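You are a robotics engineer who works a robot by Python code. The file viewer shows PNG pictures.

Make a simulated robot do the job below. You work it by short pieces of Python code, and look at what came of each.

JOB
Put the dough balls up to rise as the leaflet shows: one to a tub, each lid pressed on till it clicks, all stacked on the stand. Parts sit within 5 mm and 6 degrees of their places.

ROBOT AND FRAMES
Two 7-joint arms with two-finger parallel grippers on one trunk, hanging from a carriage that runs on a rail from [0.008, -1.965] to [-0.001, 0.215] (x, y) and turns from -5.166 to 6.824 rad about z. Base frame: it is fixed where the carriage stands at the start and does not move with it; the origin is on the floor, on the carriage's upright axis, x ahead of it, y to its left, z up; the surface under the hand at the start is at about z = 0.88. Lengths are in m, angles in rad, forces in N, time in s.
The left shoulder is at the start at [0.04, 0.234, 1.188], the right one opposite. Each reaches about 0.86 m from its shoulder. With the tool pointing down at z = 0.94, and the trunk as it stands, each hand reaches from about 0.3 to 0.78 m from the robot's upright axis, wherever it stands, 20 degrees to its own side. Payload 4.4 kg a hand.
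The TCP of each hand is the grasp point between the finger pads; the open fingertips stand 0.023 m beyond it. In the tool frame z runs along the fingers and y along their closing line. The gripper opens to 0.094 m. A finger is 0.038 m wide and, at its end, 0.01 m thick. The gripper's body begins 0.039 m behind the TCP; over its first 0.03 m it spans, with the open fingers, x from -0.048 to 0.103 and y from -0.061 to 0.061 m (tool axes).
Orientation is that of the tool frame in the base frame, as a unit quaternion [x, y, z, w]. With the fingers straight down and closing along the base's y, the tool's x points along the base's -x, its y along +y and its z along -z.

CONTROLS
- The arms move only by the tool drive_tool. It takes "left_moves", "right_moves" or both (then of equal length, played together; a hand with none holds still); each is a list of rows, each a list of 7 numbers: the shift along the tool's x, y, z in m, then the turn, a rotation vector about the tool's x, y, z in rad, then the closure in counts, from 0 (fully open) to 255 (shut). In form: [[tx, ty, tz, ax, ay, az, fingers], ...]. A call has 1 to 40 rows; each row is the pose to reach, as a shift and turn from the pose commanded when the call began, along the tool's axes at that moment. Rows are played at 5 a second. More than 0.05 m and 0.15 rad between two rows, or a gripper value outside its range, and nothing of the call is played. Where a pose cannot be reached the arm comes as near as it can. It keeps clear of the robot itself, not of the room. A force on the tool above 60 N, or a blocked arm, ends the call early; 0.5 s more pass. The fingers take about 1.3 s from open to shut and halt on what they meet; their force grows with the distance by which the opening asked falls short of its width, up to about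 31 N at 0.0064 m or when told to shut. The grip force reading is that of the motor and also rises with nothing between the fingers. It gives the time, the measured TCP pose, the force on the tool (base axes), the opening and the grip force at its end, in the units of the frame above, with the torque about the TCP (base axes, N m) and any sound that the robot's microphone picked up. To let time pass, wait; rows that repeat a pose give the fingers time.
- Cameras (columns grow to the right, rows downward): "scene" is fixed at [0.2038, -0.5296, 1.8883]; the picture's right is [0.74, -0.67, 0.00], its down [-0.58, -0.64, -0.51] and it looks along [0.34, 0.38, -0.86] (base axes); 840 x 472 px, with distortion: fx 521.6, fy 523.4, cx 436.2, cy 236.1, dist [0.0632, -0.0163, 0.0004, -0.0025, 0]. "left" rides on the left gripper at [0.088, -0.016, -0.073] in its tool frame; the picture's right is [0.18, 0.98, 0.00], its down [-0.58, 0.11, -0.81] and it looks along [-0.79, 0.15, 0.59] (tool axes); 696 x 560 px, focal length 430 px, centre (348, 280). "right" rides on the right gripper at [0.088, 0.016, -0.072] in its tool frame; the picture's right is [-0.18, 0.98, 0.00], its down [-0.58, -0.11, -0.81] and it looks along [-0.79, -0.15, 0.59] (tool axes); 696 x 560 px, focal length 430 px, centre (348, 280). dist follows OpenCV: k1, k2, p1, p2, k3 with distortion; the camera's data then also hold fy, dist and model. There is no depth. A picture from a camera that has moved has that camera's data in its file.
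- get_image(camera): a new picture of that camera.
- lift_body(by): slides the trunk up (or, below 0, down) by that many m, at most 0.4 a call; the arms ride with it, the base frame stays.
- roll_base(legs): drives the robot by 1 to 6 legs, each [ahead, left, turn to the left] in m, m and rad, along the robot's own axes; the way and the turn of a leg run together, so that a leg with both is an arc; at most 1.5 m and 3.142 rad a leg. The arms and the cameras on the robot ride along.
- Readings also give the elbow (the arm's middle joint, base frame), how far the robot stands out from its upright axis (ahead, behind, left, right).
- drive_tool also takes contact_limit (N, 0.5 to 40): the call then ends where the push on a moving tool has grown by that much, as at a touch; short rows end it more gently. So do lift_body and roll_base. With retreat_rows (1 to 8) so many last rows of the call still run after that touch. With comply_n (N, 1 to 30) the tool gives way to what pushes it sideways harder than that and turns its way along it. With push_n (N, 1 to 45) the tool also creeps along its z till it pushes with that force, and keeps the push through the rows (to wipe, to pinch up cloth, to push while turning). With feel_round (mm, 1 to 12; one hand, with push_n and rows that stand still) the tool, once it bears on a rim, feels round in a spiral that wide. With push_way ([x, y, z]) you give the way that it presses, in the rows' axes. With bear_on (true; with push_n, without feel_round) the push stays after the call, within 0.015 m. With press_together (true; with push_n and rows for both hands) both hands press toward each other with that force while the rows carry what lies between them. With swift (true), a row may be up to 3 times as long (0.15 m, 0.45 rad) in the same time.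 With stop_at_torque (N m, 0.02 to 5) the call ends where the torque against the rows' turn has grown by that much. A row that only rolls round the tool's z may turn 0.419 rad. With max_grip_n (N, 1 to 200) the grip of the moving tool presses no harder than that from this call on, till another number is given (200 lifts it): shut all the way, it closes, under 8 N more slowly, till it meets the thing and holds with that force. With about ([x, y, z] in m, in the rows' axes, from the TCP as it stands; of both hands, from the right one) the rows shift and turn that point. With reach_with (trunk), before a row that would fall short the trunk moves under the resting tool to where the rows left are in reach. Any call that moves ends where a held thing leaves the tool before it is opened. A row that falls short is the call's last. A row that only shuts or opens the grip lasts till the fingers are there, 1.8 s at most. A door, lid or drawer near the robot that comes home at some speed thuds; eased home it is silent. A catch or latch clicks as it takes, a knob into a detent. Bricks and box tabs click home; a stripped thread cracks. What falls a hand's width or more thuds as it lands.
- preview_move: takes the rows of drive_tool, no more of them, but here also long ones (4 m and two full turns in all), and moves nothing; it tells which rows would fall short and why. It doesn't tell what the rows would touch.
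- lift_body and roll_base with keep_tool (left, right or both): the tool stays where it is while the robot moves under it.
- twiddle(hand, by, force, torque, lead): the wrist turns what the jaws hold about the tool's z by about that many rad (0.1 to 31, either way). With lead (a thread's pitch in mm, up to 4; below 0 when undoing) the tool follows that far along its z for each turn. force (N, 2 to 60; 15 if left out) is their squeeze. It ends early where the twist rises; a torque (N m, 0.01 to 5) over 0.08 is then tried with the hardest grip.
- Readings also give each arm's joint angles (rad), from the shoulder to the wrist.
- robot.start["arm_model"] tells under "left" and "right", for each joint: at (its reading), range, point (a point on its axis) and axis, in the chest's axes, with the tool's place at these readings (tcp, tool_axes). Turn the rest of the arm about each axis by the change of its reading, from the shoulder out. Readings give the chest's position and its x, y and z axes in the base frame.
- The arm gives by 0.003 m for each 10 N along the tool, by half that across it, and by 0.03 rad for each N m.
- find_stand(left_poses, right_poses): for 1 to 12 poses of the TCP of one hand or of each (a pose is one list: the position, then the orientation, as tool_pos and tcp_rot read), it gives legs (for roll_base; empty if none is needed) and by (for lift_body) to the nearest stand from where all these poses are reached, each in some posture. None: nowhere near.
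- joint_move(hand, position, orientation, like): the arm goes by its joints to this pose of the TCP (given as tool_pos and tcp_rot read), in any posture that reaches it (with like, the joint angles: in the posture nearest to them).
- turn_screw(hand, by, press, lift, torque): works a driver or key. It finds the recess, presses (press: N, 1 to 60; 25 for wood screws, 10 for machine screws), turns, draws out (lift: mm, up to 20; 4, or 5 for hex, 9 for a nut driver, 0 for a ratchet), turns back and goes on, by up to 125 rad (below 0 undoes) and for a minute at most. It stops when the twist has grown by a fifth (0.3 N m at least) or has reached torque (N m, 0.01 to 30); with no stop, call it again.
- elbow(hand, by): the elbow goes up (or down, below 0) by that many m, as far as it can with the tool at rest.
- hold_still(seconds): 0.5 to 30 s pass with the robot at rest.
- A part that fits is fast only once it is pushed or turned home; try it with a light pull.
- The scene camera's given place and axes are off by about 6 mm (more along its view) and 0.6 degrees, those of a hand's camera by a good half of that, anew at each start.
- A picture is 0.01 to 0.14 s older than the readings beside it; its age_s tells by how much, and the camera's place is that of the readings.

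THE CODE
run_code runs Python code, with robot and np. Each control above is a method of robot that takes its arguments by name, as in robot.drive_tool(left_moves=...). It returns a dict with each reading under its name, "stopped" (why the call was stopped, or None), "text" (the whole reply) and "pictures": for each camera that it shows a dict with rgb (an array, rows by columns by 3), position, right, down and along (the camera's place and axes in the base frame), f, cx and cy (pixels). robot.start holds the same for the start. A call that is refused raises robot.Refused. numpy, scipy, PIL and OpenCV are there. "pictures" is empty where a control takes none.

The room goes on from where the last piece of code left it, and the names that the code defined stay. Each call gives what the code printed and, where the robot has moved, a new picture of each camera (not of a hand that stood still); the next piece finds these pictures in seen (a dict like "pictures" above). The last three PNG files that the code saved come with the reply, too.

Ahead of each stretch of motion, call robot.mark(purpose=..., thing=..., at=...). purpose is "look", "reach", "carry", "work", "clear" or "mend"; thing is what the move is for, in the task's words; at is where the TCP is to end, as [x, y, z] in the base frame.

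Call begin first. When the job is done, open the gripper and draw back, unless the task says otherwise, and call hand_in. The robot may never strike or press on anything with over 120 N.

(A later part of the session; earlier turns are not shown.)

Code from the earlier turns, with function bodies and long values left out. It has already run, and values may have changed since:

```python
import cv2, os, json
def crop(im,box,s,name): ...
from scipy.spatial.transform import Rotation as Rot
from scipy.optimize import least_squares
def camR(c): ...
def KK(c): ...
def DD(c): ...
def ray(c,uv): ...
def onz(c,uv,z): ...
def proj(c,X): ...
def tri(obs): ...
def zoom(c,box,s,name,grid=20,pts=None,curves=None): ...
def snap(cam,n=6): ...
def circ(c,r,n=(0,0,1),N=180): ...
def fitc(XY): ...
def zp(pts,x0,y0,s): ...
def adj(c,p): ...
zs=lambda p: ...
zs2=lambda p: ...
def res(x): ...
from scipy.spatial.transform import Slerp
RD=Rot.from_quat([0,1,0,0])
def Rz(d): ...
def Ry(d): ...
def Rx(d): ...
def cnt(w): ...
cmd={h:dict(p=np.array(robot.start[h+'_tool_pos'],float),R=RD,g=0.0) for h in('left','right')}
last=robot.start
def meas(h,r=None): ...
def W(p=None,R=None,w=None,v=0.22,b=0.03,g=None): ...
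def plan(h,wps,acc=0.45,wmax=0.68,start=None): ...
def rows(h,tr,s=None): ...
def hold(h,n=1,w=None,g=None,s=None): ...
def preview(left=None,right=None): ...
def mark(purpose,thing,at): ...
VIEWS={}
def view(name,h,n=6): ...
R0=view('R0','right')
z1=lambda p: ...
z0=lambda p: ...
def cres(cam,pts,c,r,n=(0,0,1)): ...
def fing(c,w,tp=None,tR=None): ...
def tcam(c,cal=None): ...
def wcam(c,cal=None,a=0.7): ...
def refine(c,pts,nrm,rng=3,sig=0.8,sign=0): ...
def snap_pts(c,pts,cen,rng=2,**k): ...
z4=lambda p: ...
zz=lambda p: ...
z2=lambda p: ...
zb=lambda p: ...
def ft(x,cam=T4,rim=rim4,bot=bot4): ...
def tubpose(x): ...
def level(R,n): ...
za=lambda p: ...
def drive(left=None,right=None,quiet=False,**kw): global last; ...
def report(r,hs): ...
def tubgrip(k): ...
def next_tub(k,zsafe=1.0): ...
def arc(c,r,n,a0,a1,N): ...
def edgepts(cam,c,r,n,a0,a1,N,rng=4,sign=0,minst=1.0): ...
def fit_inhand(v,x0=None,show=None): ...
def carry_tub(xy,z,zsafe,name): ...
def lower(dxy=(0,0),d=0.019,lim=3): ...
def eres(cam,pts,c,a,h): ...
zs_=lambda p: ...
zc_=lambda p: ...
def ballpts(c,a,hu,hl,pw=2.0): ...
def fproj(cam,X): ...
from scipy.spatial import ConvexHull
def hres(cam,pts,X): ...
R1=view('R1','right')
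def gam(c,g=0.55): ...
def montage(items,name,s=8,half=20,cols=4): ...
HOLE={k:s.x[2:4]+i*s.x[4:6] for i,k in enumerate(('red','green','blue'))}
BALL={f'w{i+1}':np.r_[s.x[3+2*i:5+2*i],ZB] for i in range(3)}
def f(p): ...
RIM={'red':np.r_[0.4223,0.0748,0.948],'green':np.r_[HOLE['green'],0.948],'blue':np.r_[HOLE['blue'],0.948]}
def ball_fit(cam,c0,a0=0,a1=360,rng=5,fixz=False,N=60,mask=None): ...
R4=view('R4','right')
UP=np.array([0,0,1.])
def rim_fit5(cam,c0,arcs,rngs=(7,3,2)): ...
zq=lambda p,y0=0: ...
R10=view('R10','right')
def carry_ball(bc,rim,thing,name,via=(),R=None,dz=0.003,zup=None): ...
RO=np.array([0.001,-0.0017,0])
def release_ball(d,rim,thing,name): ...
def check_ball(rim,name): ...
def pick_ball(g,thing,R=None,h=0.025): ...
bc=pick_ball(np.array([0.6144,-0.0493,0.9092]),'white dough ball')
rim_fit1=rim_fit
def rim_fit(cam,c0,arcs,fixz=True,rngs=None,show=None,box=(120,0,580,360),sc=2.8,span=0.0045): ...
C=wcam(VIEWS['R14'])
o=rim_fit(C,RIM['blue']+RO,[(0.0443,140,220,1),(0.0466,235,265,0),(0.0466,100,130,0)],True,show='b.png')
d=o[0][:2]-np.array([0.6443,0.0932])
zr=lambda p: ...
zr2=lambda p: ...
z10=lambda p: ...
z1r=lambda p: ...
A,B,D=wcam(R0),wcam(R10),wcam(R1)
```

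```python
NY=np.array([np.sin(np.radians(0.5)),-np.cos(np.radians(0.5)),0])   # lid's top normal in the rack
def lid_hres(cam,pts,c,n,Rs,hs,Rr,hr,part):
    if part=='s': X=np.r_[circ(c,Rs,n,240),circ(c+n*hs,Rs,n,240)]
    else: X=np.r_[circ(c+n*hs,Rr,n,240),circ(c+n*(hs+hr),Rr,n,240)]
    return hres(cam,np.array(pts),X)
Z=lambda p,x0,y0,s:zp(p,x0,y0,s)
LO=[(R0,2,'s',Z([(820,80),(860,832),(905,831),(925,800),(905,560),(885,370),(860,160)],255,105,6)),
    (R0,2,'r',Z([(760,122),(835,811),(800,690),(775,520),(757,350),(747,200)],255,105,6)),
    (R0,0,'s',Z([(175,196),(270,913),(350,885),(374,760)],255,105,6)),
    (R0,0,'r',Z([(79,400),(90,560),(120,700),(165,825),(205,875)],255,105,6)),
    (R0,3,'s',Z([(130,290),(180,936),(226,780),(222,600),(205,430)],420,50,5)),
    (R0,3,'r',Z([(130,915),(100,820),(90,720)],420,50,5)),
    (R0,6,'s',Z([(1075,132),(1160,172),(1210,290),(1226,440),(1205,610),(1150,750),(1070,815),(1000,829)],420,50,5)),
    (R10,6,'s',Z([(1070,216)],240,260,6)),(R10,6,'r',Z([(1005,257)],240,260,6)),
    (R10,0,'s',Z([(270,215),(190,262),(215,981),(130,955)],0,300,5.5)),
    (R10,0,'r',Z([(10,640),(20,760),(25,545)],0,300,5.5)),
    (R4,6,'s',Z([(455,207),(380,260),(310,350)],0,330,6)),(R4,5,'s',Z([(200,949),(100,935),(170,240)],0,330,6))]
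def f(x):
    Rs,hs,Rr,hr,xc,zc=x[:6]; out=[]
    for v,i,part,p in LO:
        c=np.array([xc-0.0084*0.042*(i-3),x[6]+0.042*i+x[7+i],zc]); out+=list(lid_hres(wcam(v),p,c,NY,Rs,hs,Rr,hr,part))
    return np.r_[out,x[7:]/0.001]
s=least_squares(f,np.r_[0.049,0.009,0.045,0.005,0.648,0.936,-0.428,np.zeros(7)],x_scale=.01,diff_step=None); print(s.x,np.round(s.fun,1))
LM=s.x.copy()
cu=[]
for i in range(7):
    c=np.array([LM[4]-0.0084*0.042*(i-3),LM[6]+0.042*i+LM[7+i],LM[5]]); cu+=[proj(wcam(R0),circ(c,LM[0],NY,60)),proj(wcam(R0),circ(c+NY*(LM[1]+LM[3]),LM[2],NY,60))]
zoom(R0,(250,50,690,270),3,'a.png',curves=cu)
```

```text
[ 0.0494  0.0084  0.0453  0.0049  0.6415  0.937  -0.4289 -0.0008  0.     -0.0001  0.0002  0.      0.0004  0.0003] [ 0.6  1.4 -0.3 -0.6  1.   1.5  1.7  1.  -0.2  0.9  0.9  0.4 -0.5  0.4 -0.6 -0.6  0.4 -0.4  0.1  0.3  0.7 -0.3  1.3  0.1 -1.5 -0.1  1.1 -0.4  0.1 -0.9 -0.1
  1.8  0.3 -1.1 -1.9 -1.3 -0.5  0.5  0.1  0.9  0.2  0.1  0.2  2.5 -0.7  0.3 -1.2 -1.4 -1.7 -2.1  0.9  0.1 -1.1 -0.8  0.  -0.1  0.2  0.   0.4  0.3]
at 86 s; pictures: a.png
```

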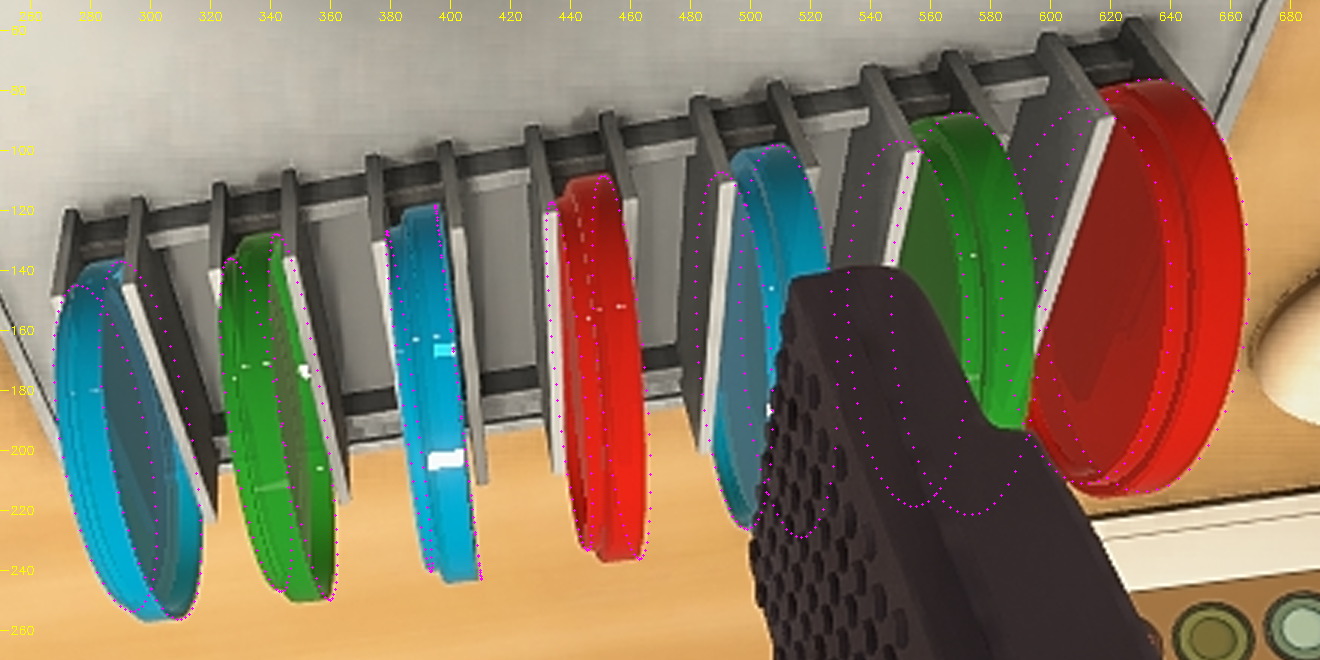

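```python
RS,HS,RR,HR=0.0494,0.0084,0.0453,0.0049; HL=HS+HR
def lidc(i): return np.array([LM[4]-0.0084*0.042*(i-3),LM[6]+0.042*i+0.5*LM[7+i],LM[5]])+NY*HL/2
BETA=35; OV=0.051
RP=Rz(0.5)*Ry(-BETA)*RD; zp_=RP.apply([0,0,1])
R0h=Rot.from_matrix(np.array([[0,-1,0],[0,0,-1],[1,0,0]]).T)
def lidpose(c,R): return np.array(c)-R.apply([0,0,OV])
def P1(p,R,w=0.028): return dict(p=np.array(p,float),R=R,g=cnt(w))
for phi,HC in ((5,(0.56,-0.08,1.06)),(20,(0.56,-0.08,1.06))):
    RH=Rz(phi)*R0h; HC=np.array(HC); c=lidc(6); g=lidpose(c,RP)
    Rm=Slerp([0,1],Rot.concatenate([RP,RH]))(0.5)
    right=[P1((0.64,0.09,1.02),RD),P1(g-zp_*0.045,RP),P1(g,RP),P1(g+[0,0,0.1],RP),P1(lidpose((0.6,-0.13,1.06),Rm),Rm),P1(lidpose(HC,RH),RH),P1(lidpose(HC,RH),RH),P1(lidpose(HC,RH),RH)]
    RL=Rz(phi)*RD; l0=P1(cmd['left']['p'],RD,0.094)
    left=[l0]*6+[P1(HC+[0,0,0.07],RL,0.094),P1(HC+[0,0,0.025],RL,0.094)]
    r=preview(left=left,right=right); print({k:v for k,v in r.items() if k not in('text','pictures')})
```

```text
8 rows: every row is in reach
{'stopped': None, 'every row is in reach': ''}
8 rows: every row is in reach
{'stopped': None, 'every row is in reach': ''}
at 86 s; pictures: scene
```

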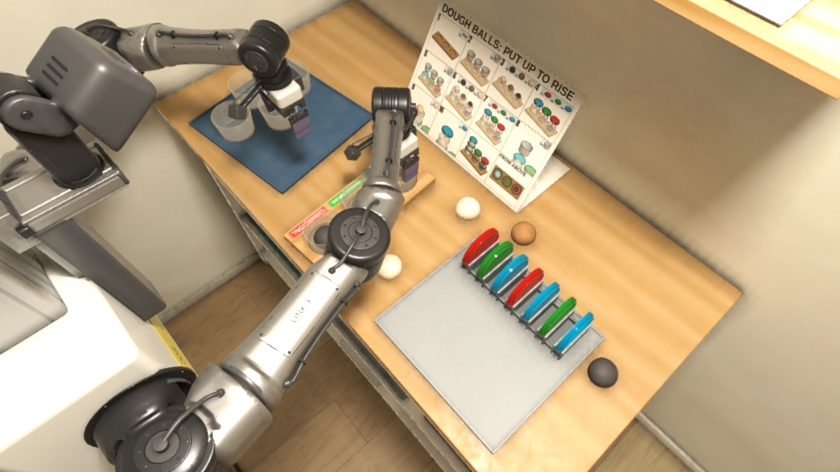

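```python
c=lidc(6); g=lidpose(c,RP); p=cmd['right']['p'].copy()
mark('reach','red lid',g)
drive(right=plan('right',[W(p+[-0.003,-0.004,0.03],v=0.12,b=0.02),W((0.585,-0.11,1.03),Rz(0.5)*Ry(-28)*RD,w=0.034),W(g-zp_*0.04,RP,w=0.028,v=0.15)]))
R16=view('R16','right'); C=wcam(R16)
def lidcurves(C,c,n,N=72): return [proj(C,circ(c-n*HL/2,RS,n,N)),proj(C,circ(c+n*(HS-HL/2),RS,n,N)),proj(C,circ(c+n*HL/2,RR,n,N))]
zoom(R16,(100,0,560,380),2.8,'a.png',curves=lidcurves(C,c,NY)+lidcurves(C,lidc(5),NY))
```

```text
t=88.8 right p=[ 0.589  -0.1824  1.0119] err_mm=[0.7 1.5 0.4] rot_err=[-0.1  -0.28  0.19] F=[0.6, 0.4, -0.3] T=[0.01, 0.02, 0.01] w=0.0454 gf=0.1 q=[1.407, 0.75, -1.48, 1.901, 0.883, -1.339, 1.194]
at 89 s; pictures: scene, right, a.png
```

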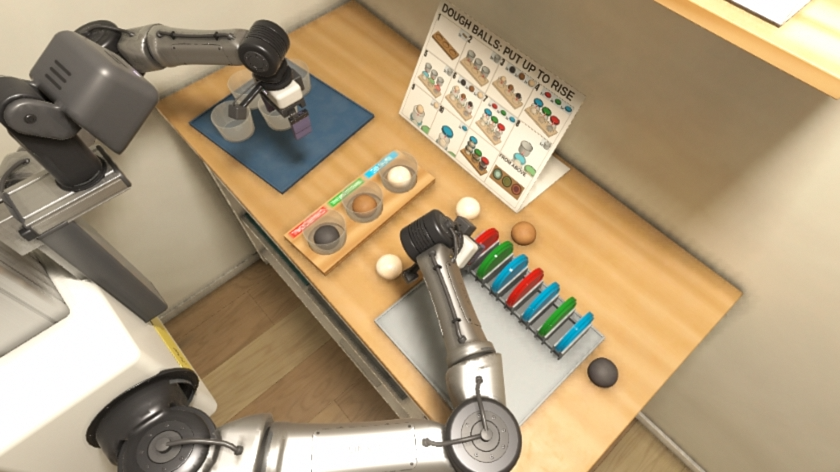

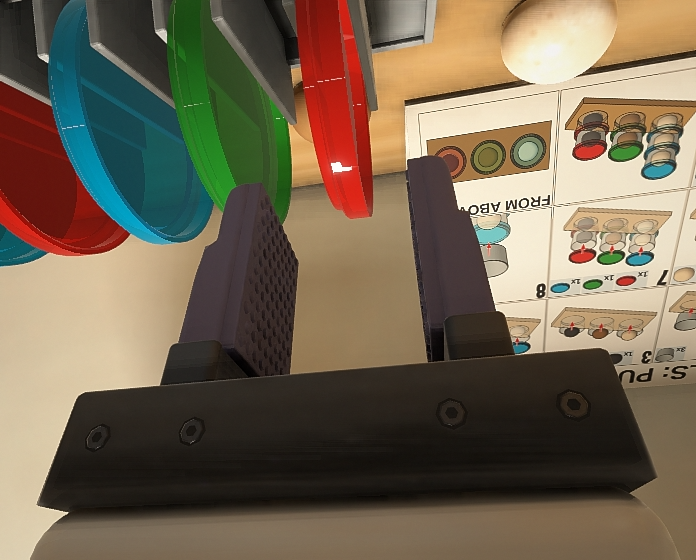

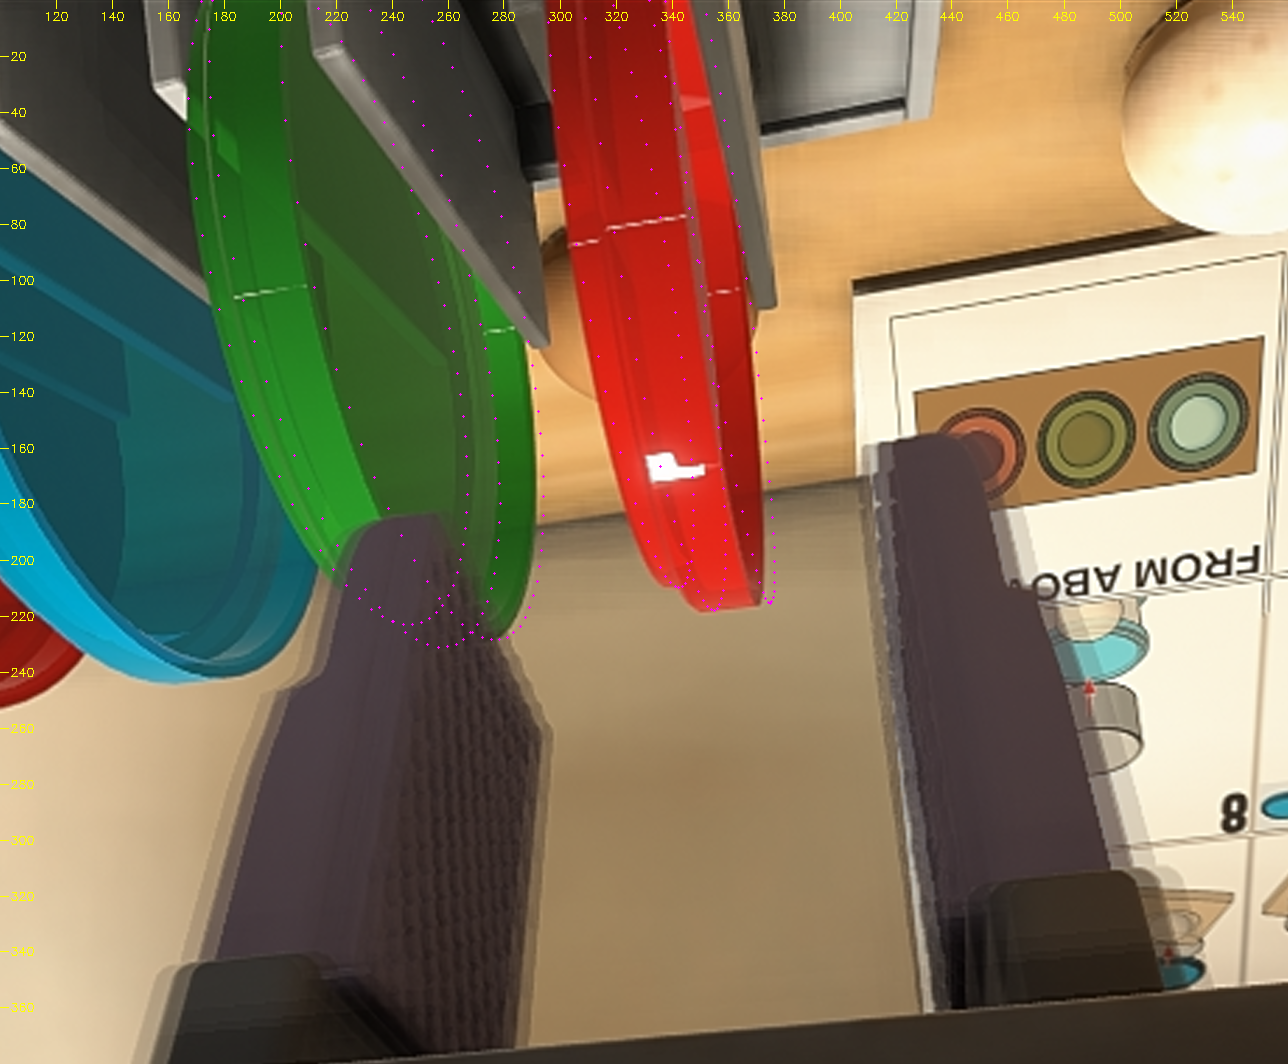

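```python
g=lidpose(lidc(6),RP)+[0,-0.0008,0]
drive(right=plan('right',[W(g,v=0.06)]),max_grip_n=20)
drive(right=hold('right',1,g=255),max_grip_n=20)
R17=view('R17','right'); C=wcam(R17)
zoom(R17,(100,0,560,380),2.8,'a.png',curves=lidcurves(C,lidc(6),NY))
```

```text
t=90.9 right p=[ 0.6115 -0.1828  0.9792] err_mm=[0.3 1.7 0.4] rot_err=[ 0.01 -0.17  0.22] F=[-0.7, -0.7, -0.8] T=[-0.02, 0.02, 0.0] w=0.0273 gf=0.1 q=[1.358, 0.716, -1.508, 1.794, 0.836, -1.253, 1.168]
t=92.7 right p=[ 0.6105 -0.1838  0.9781] err_mm=[-0.7  0.7 -0.7] rot_err=[-0.06 -0.02  0.08] F=[-0.3, 0.8, 0.8] T=[-0.03, -0.01, 0.01] w=0.013 gf=18.4 q=[1.358, 0.714, -1.506, 1.794, 0.838, -1.258, 1.169]
at 93 s; pictures: scene, right, a.png
```

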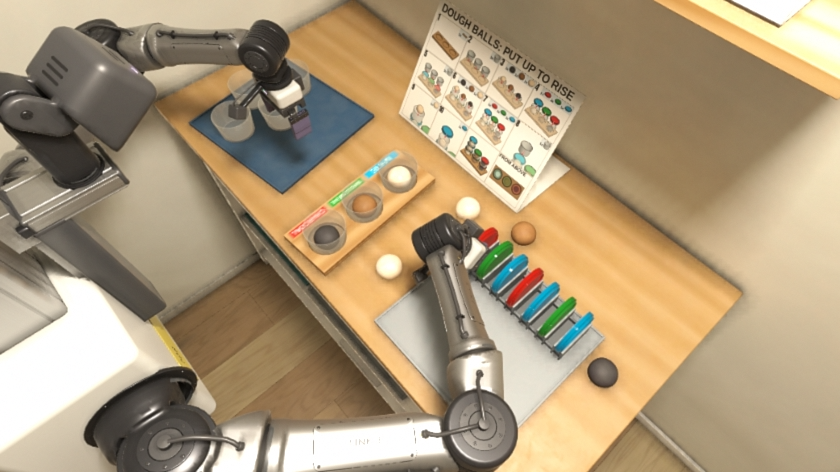

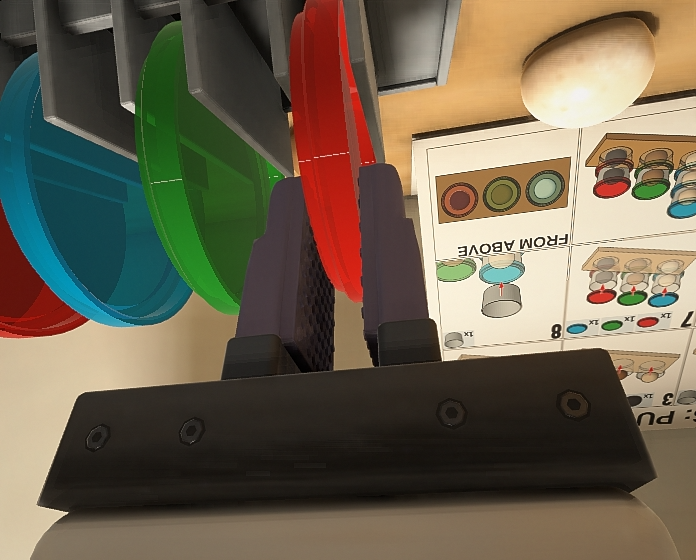

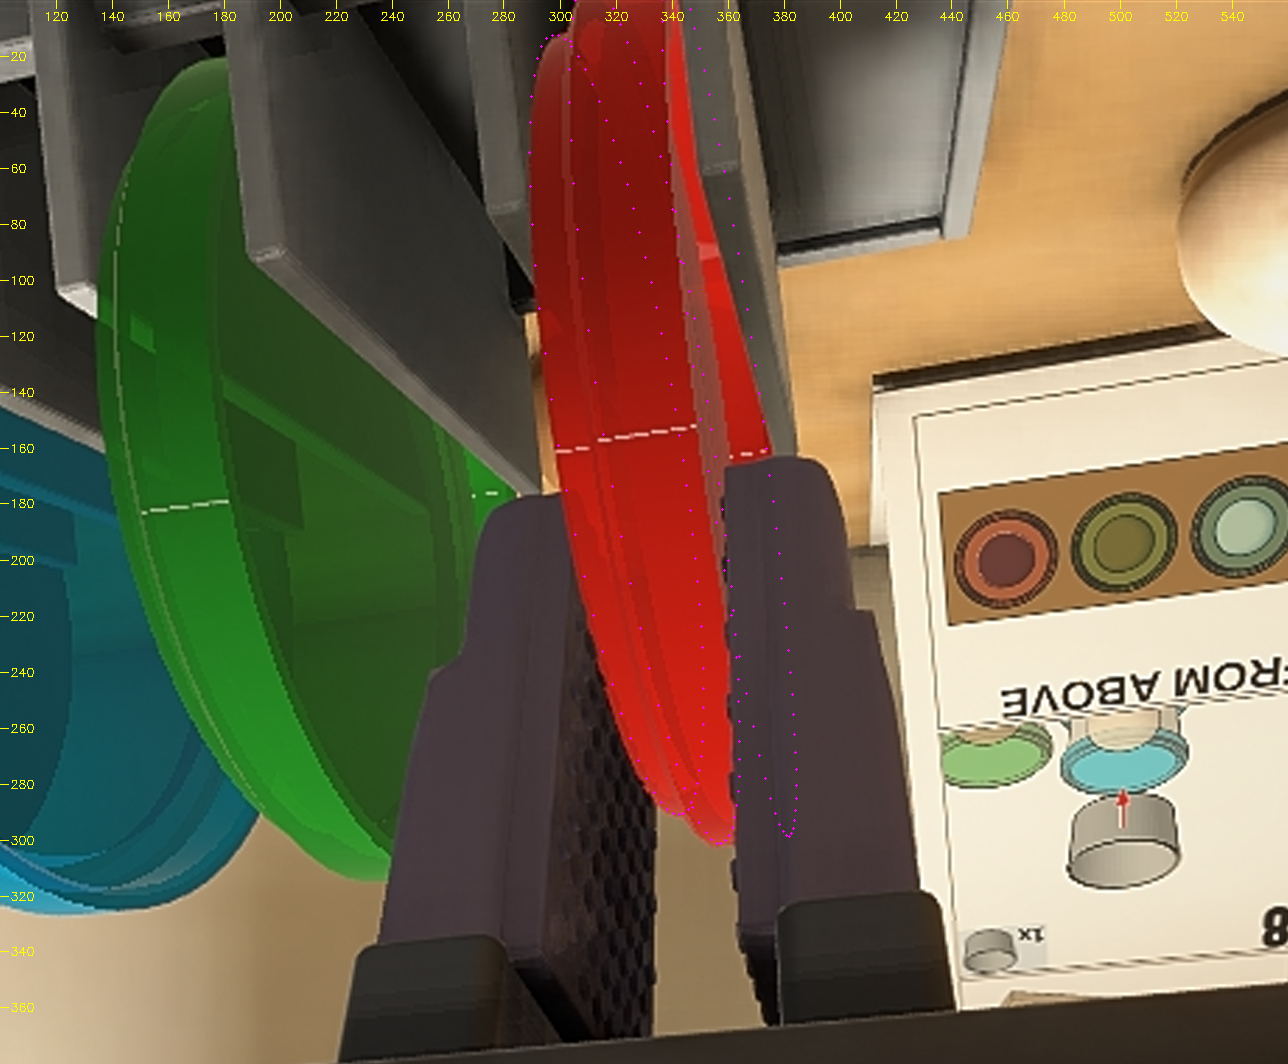

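```python
def plan_about(h,off,wps,**k):
    s=dict(cmd[h]); s['p']=s['p']+s['R'].apply(off); tr=plan(h,wps,start=s,**k)
    return [dict(p=q['p']-q['R'].apply(off),R=q['R'],g=q['g']) for q in tr]
def boxpts(lo,hi,d=0.008):
    ax=[np.linspace(a,b,max(2,int((b-a)/d)+1)) for a,b in zip(lo,hi)]; G=np.stack(np.meshgrid(*ax,indexing='ij'),-1).reshape(-1,3)
    return G[(np.isclose(G,lo)|np.isclose(G,hi)).any(1)]
def handpts(h,w):
    sg=-1 if h=='left' else 1
    return np.r_[boxpts((-.019,w/2,-.039),(.019,w/2+.013,.023)),boxpts((-.019,-w/2-.013,-.039),(.019,-w/2,.023)),boxpts((-.048,-.061,-.069),(.035,.061,-.039)),
        boxpts((.07,sg*.016-.018,-.1),(.11,sg*.016+.018,-.055)),boxpts((-.05,-.05,-.21),(.05,.05,-.069),.015)]
INRACK=set(range(7)); STACK={'red':0.948,'green':0.948,'blue':0.948}; TAKEN={'d2','b1','w2'}
def sd_cyl(X,c,ax,r,hh):
    D=X-c; a=D@ax; rr=np.linalg.norm(D-np.outer(a,ax),axis=1)-r; a=np.abs(a)-hh
    return np.minimum(np.maximum(rr,a),0)+np.hypot(np.maximum(rr,0),np.maximum(a,0))
def sd_box(X,lo,hi):
    q=np.maximum(np.array(lo)-X,X-np.array(hi)); return np.minimum(q.max(1),0)+np.linalg.norm(np.maximum(q,0),axis=1)
def clearance(h,tr,held=None,w=None,skip=()):
    ob={f'lid{i}':(lambda X,i=i:sd_cyl(X,lidc(i),NY,RS,HL/2)) for i in INRACK}
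    ob['rack']=lambda X:sd_box(X,(0.595,-0.446,0.88),(0.688,-0.17,0.9275)); ob['table']=lambda X:sd_box(X,(0.33,-0.6,0.8),(0.99,0.71,0.88))
    ob['leaflet']=lambda X:sd_box(X,(0.787,-0.155,0.88),(0.9,0.27,1.25))
    for k,z in STACK.items(): ob[k]=lambda X,k=k,z=z:sd_cyl(X,np.r_[HOLE[k],(z+0.88)/2],UP,RS,(z-0.88)/2)
    for k,b in BALL.items():
        if k not in TAKEN: ob[k]=lambda X,b=b:np.linalg.norm(X-b,axis=1)-0.0285
    out={}
    for j,q in enumerate(tr):
        Pt=handpts(h,w if w is not None else 0.094*(1-q['g']/255))
        if held is not None: Pt=np.r_[Pt,held]
        X=q['p']+q['R'].apply(Pt)
        for k,fn in ob.items():
            if k in skip: continue
            d=fn(X).min()
            if k not in out or d<out[k][0]: out[k]=(round(float(d),3),j)
    return {k:v for k,v in sorted(out.items(),key=lambda a:a[1][0]) if v[0]<0.03}
from scipy.spatial import cKDTree
def mutual(tl,trr,wl=0.094,wr=0.013):
    N=max(len(tl),len(trr)); tl=tl+[tl[-1]]*(N-len(tl)); trr=trr+[trr[-1]]*(N-len(trr)); A=handpts('left',wl);B=handpts('right',wr)
    return [round(float(cKDTree(a['p']+a['R'].apply(A)).query(b['p']+b['R'].apply(B))[0].min()),3) for a,b in zip(tl,trr)]
PHI=5; RH=Rz(PHI)*R0h; RL=Rz(PHI)*RD; HC=np.array([0.56,-0.075,1.06]); OFF=np.array([0,0,OV])
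LIDP_R=np.r_[circ(OFF+[0,HL/2,0],RS,(0,1,0),40),circ(OFF-[0,HL/2,0],RR,(0,1,0),40)]
def lid_to_handover(i):
    c=cmd['right']['p']+cmd['right']['R'].apply(OFF)
    return plan_about('right',OFF,[W(c+[0,0,0.045],v=0.08,b=0.01),W(c+[-0.012,0,0.103],v=0.19,b=0.03),W(HC,RH,v=0.19)])
INRACK.discard(6)
trr=lid_to_handover(6); print(len(trr),clearance('right',trr,LIDP_R,0.013,skip=('rack',)))
tl=plan('left',[W(HC+[-0.01,0.06,0.085],RL,g=0,b=0.03),W(HC+[0,0,HL/2+0.045],v=0.1)])
tl=hold('left',max(0,len(trr)+3-len(tl)))+tl
print(mutual(tl,trr)); preview(left=tl,right=trr)
```

```text
20 {'lid5': (0.015, 1), 'table': (0.016, 0)}
[0.337, 0.335, 0.335, 0.334, 0.329, 0.316, 0.3, 0.285, 0.271, 0.256, 0.238, 0.211, 0.172, 0.134, 0.106, 0.075, 0.051, 0.037, 0.037, 0.031, 0.024, 0.026, 0.031]
23 rows: every row is in reach
at 93 s; pictures: scene
```

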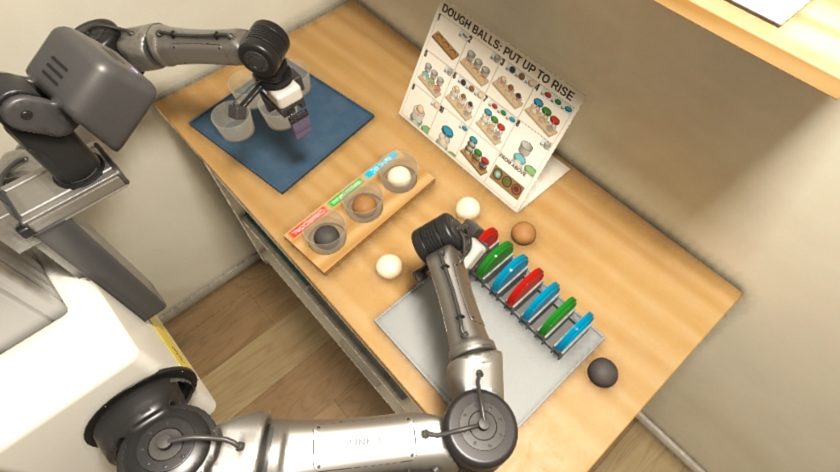

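```python
tl=hold('left',3)+tl
mark('carry','red lid',lidpose(HC,RH))
drive(left=tl,right=trr)
L13=view('L13','left'); R18=view('R18','right')
zoom(L13,(80,0,640,380),2.4,'a.png',curves=lidcurves(wcam(L13),HC,UP))
zoom(R18,(100,0,660,380),2.4,'b.png',curves=lidcurves(wcam(R18),HC,UP))
```

```text
t=98.3 left p=[ 0.5589 -0.0757  1.1121] err_mm=[-1.1 -0.7  0.5] rot_err=[ 0.22  0.12 -0.3 ] F=[-0.3, 0.1, 0.4] T=[-0.01, 0.03, 0.01] w=0.0922 gf=0.1 q=[1.67, 0.026, -1.471, 1.213, 1.63, -1.703, 1.278]
t=98.3 right p=[ 0.5076 -0.0793  1.0599] err_mm=[-1.6  0.1 -0.1] rot_err=[ 0.12 -0.11  0.16] F=[-0.4, -0.5, 0.1] T=[0.0, -0.05, -0.02] w=0.013 gf=18.1 q=[1.721, 0.45, -2.175, 2.248, -0.169, -1.71, 0.51]
at 98 s; pictures: scene, right, left, a.png, b.png
```

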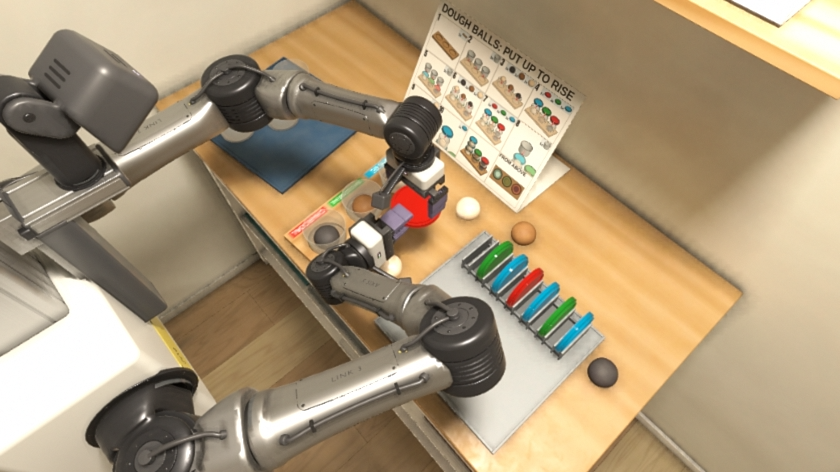

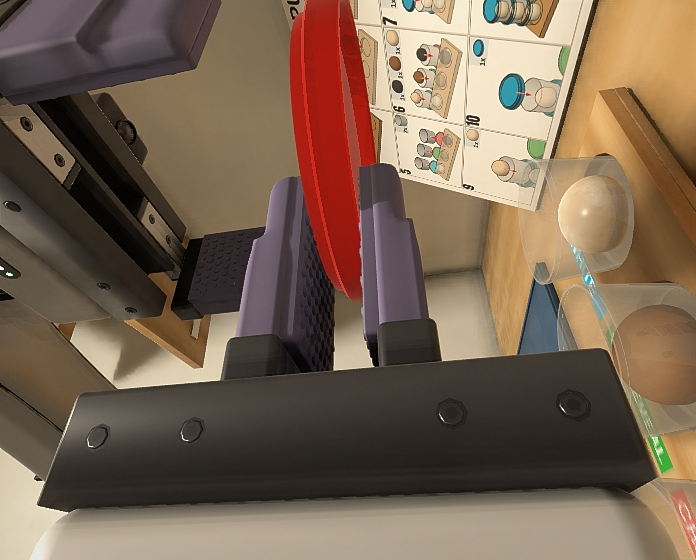

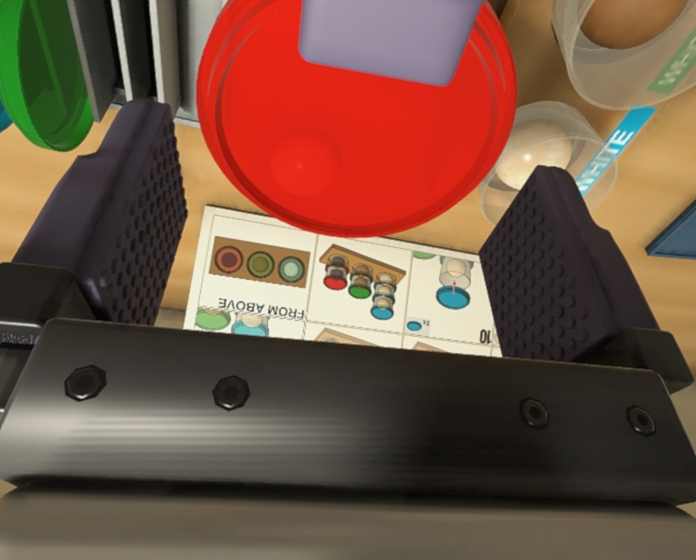

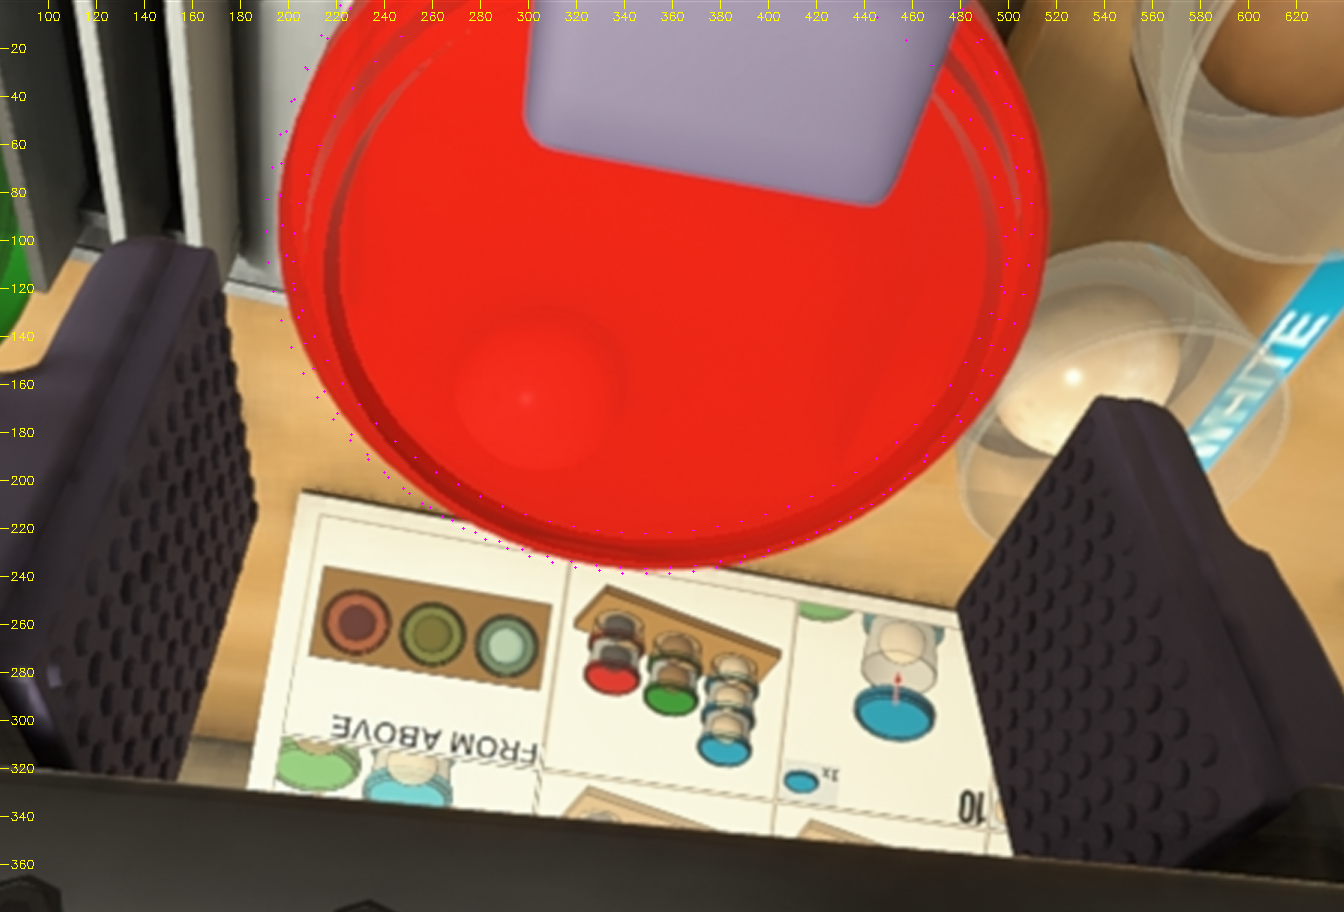

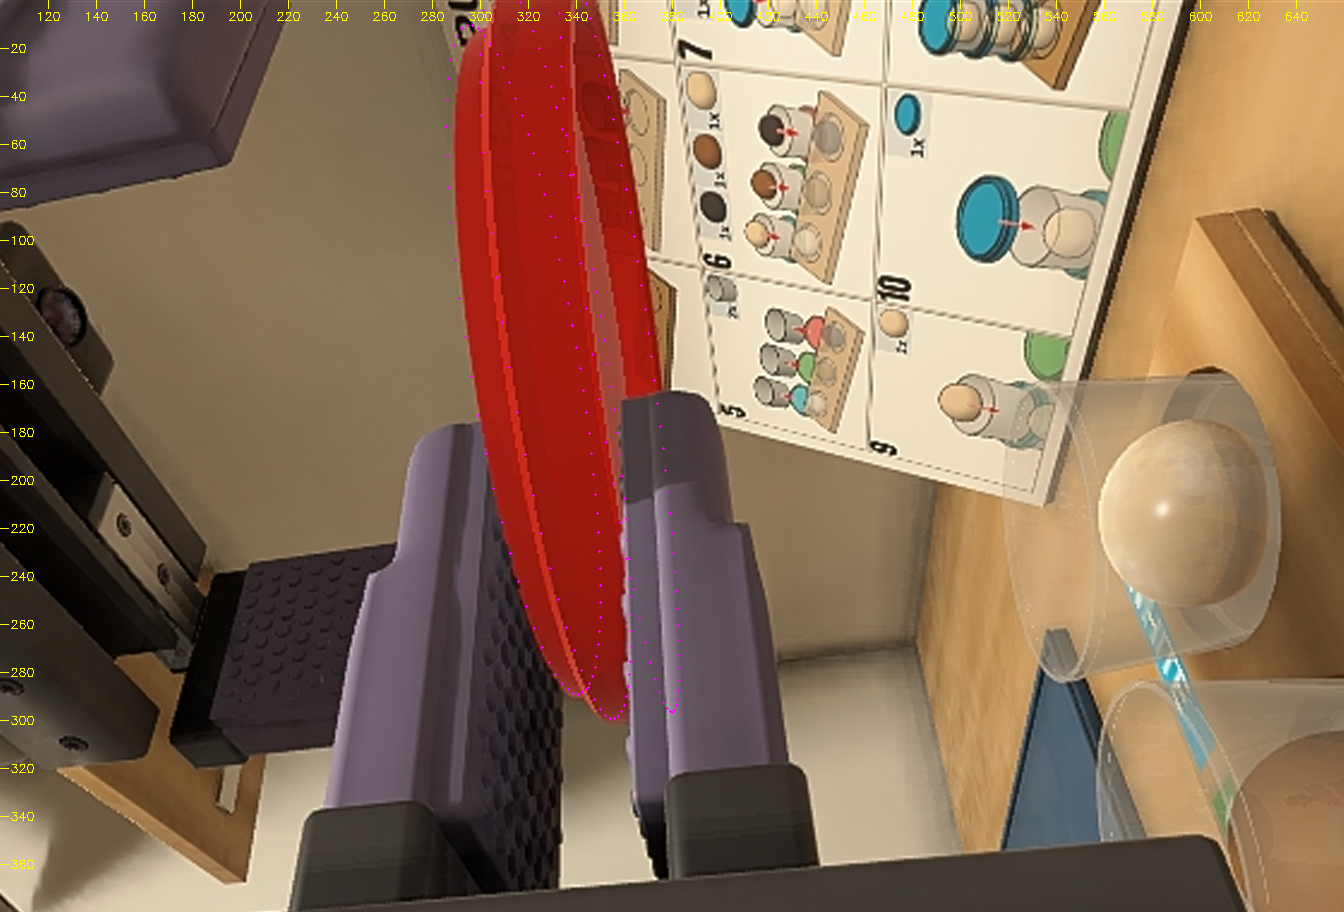

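```python
print(last['right_elbow'],last['left_elbow'])
def lid_pts(c,n,N=240,rs=None,rr=None):
    n=np.array(n,float)/np.linalg.norm(n); c=np.array(c); rs=rs or RS; rr=rr or RR
    return np.r_[circ(c-n*HL/2,rs,n,N),circ(c+n*(HS-HL/2),rs,n,N),circ(c+n*HL/2,rr,n,N)]
def fmask(v,w,pad=4):
    "pixels hidden by own fingers and body"
    m=np.zeros(v['rgb'].shape[:2],np.uint8); T=tcam(v)
    for sg in(-1,1):
        for lo,hi in (((-.0195,w/2-.0003,-.04),(.0195,w/2+.0105,.0235)),((-.0195,w/2,-.04),(.0195,w/2+.0145,.001))):
            X=boxpts(lo,hi,1)*[1,sg,1]; cv2.fillConvexPoly(m,cv2.convexHull(fproj(T,X).astype(np.int32)),1)
    poly=[(0,312),(696,368),(696,560),(0,560)] if v['hand']=='left' else [(0,395),(696,338),(696,560),(0,560)]
    cv2.fillConvexPoly(m,np.array(poly,np.int32),1)
    return cv2.dilate(m,np.ones((2*pad+1,2*pad+1),np.uint8))>0
def lid_fit(v,c0,n0,free=(1,1,1,0,0),rngs=(9,3,2),show=None,cam=None,occl=True,box=(80,0,640,380),sc=2.4,minst=4):
    cam=cam or tcam(v); n0=np.array(n0,float); x=np.r_[c0,n0[0]/abs(n0[2]),n0[1]/abs(n0[2])]; sz=np.sign(n0[2]); fr=np.array(free,bool); M=fmask(v,v['w'])
    for rng in rngs:
        H=fproj(cam,lid_pts(x[:3],np.r_[x[3:],sz],120)); H=H[ConvexHull(H).vertices]; t=np.roll(H,-1,0)-np.roll(H,1,0); t/=np.linalg.norm(t,axis=1,keepdims=True); nr=np.c_[t[:,1],-t[:,0]]
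        ok=(H[:,0]>5)&(H[:,0]<690)&(H[:,1]>5)&(H[:,1]<550); H,nr=H[ok],nr[ok]
        if occl: ok=~M[H[:,1].astype(int),H[:,0].astype(int)]; H,nr=H[ok],nr[ok]
        e,st=refine(cam,H,nr,rng); e=e[st>minst]
        def f(y):
            z=x.copy(); z[fr]=y; return hres(cam,e,lid_pts(z[:3],np.r_[z[3:],sz]))
        s=least_squares(f,x[fr],x_scale=.01,loss='soft_l1',f_scale=.7,diff_step=None); x[fr]=s.x
    if show: zoom(v,box,sc,show,curves=[fproj(cam,lid_pts(x[:3],np.r_[x[3:],sz],60))],pts=e)
    return x,round(float(np.median(np.abs(s.fun))),2),len(e)
C=wcam(L13); c0=C['Rt'].inv().apply(HC-C['P']); print(c0)
print(lid_fit(L13,c0,[0,0,-1],show='a.png')); print(lid_fit(L13,c0,[0,0,-1],free=(1,1,1,1,1))); print(lid_fit(L13,c0,[0,0,-1],free=(1,1,0,0,0)))
# the same lid, seen by the right camera
T=tcam(R18); ptsS=zp([(497,5),(610,60),(635,200),(655,350),(600,715),(575,570)][:4],100,0,2.4); 
zoom(R18,(270,0,400,320),4,'b.png',curves=lidcurves(T,OFF+[0,0,0],[0,-1,0],120))
```

```text
[0.384, -0.3746, 1.2225] [0.4127, 0.2104, 1.2309]
[-0.0004 -0.      0.0518]
(array([0.0006, 0.0015, 0.0516, 0.    , 0.    ]), 0.28, 92)
(array([ 0.0004,  0.0015,  0.0513, -0.0198, -0.002 ]), 0.02, 94)
(array([0.0005, 0.0016, 0.0518, 0.    , 0.    ]), 0.26, 92)
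Traceback (most recent call last):
  File "code50", line 31, in <module>
    zoom(R18,(270,0,400,320),4,'b.png',curves=lidcurves(T,OFF+[0,0,0],[0,-1,0],120))
                                              ~~~~~~~~~^^^^^^^^^^^^^^^^^^^^^^^^^^^^
  File "code46", line 6, in lidcurves
    def lidcurves(C,c,n,N=72): return [proj(C,circ(c-n*HL/2,RS,n,N)),proj(C,circ(c+n*(HS-HL/2),RS,n,N)),proj(C,circ(c+n*HL/2,RR,n,N))]
                                                     ~^~~
TypeError: can't multiply sequence by non-int of type 'float'
at 98 s; pictures: a.png
```

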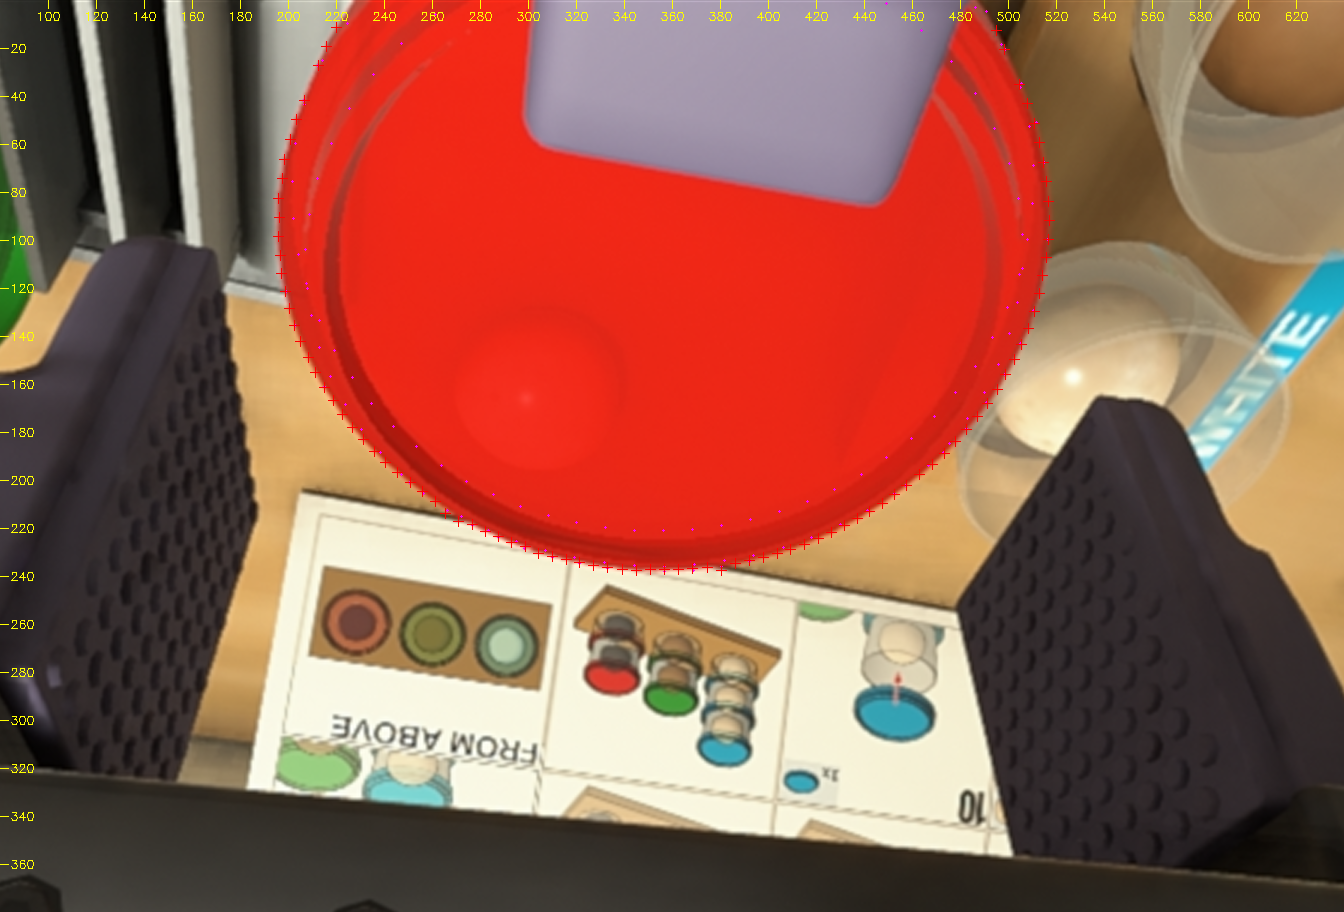

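```python
c=cmd['left']; d=c['R'].apply([0.0005,0.0015,0]); p=c['p']+d
mark('reach','red lid',p-[0,0,0.0262])
drive(left=plan('left',[W(p-[0,0,0.018],g=0,v=0.04)]),max_grip_n=200)
L14=view('L14','left'); o=lid_fit(L14,[0,0,0.0335],[0,0,-1],show='a.png'); print(o)
R19=view('R19','right'); zoom(R19,(100,0,460,320),3.5,'b.png')
```

```text
t=99.4 left p=[ 0.5597 -0.0747  1.0935] err_mm=[ 0.3 -1.2 -0.2] rot_err=[ 0.11  0.12 -0.3 ] F=[-0.8, -0.2, 0.2] T=[-0.04, 0.02, 0.02] w=0.0922 gf=0.1 q=[1.642, 0.035, -1.482, 1.232, 1.609, -1.681, 1.285]
(array([0.0006, 0.0002, 0.0341, 0.    , 0.    ]), 0.29, 85)
at 99 s; pictures: scene, left, a.png, b.png
```

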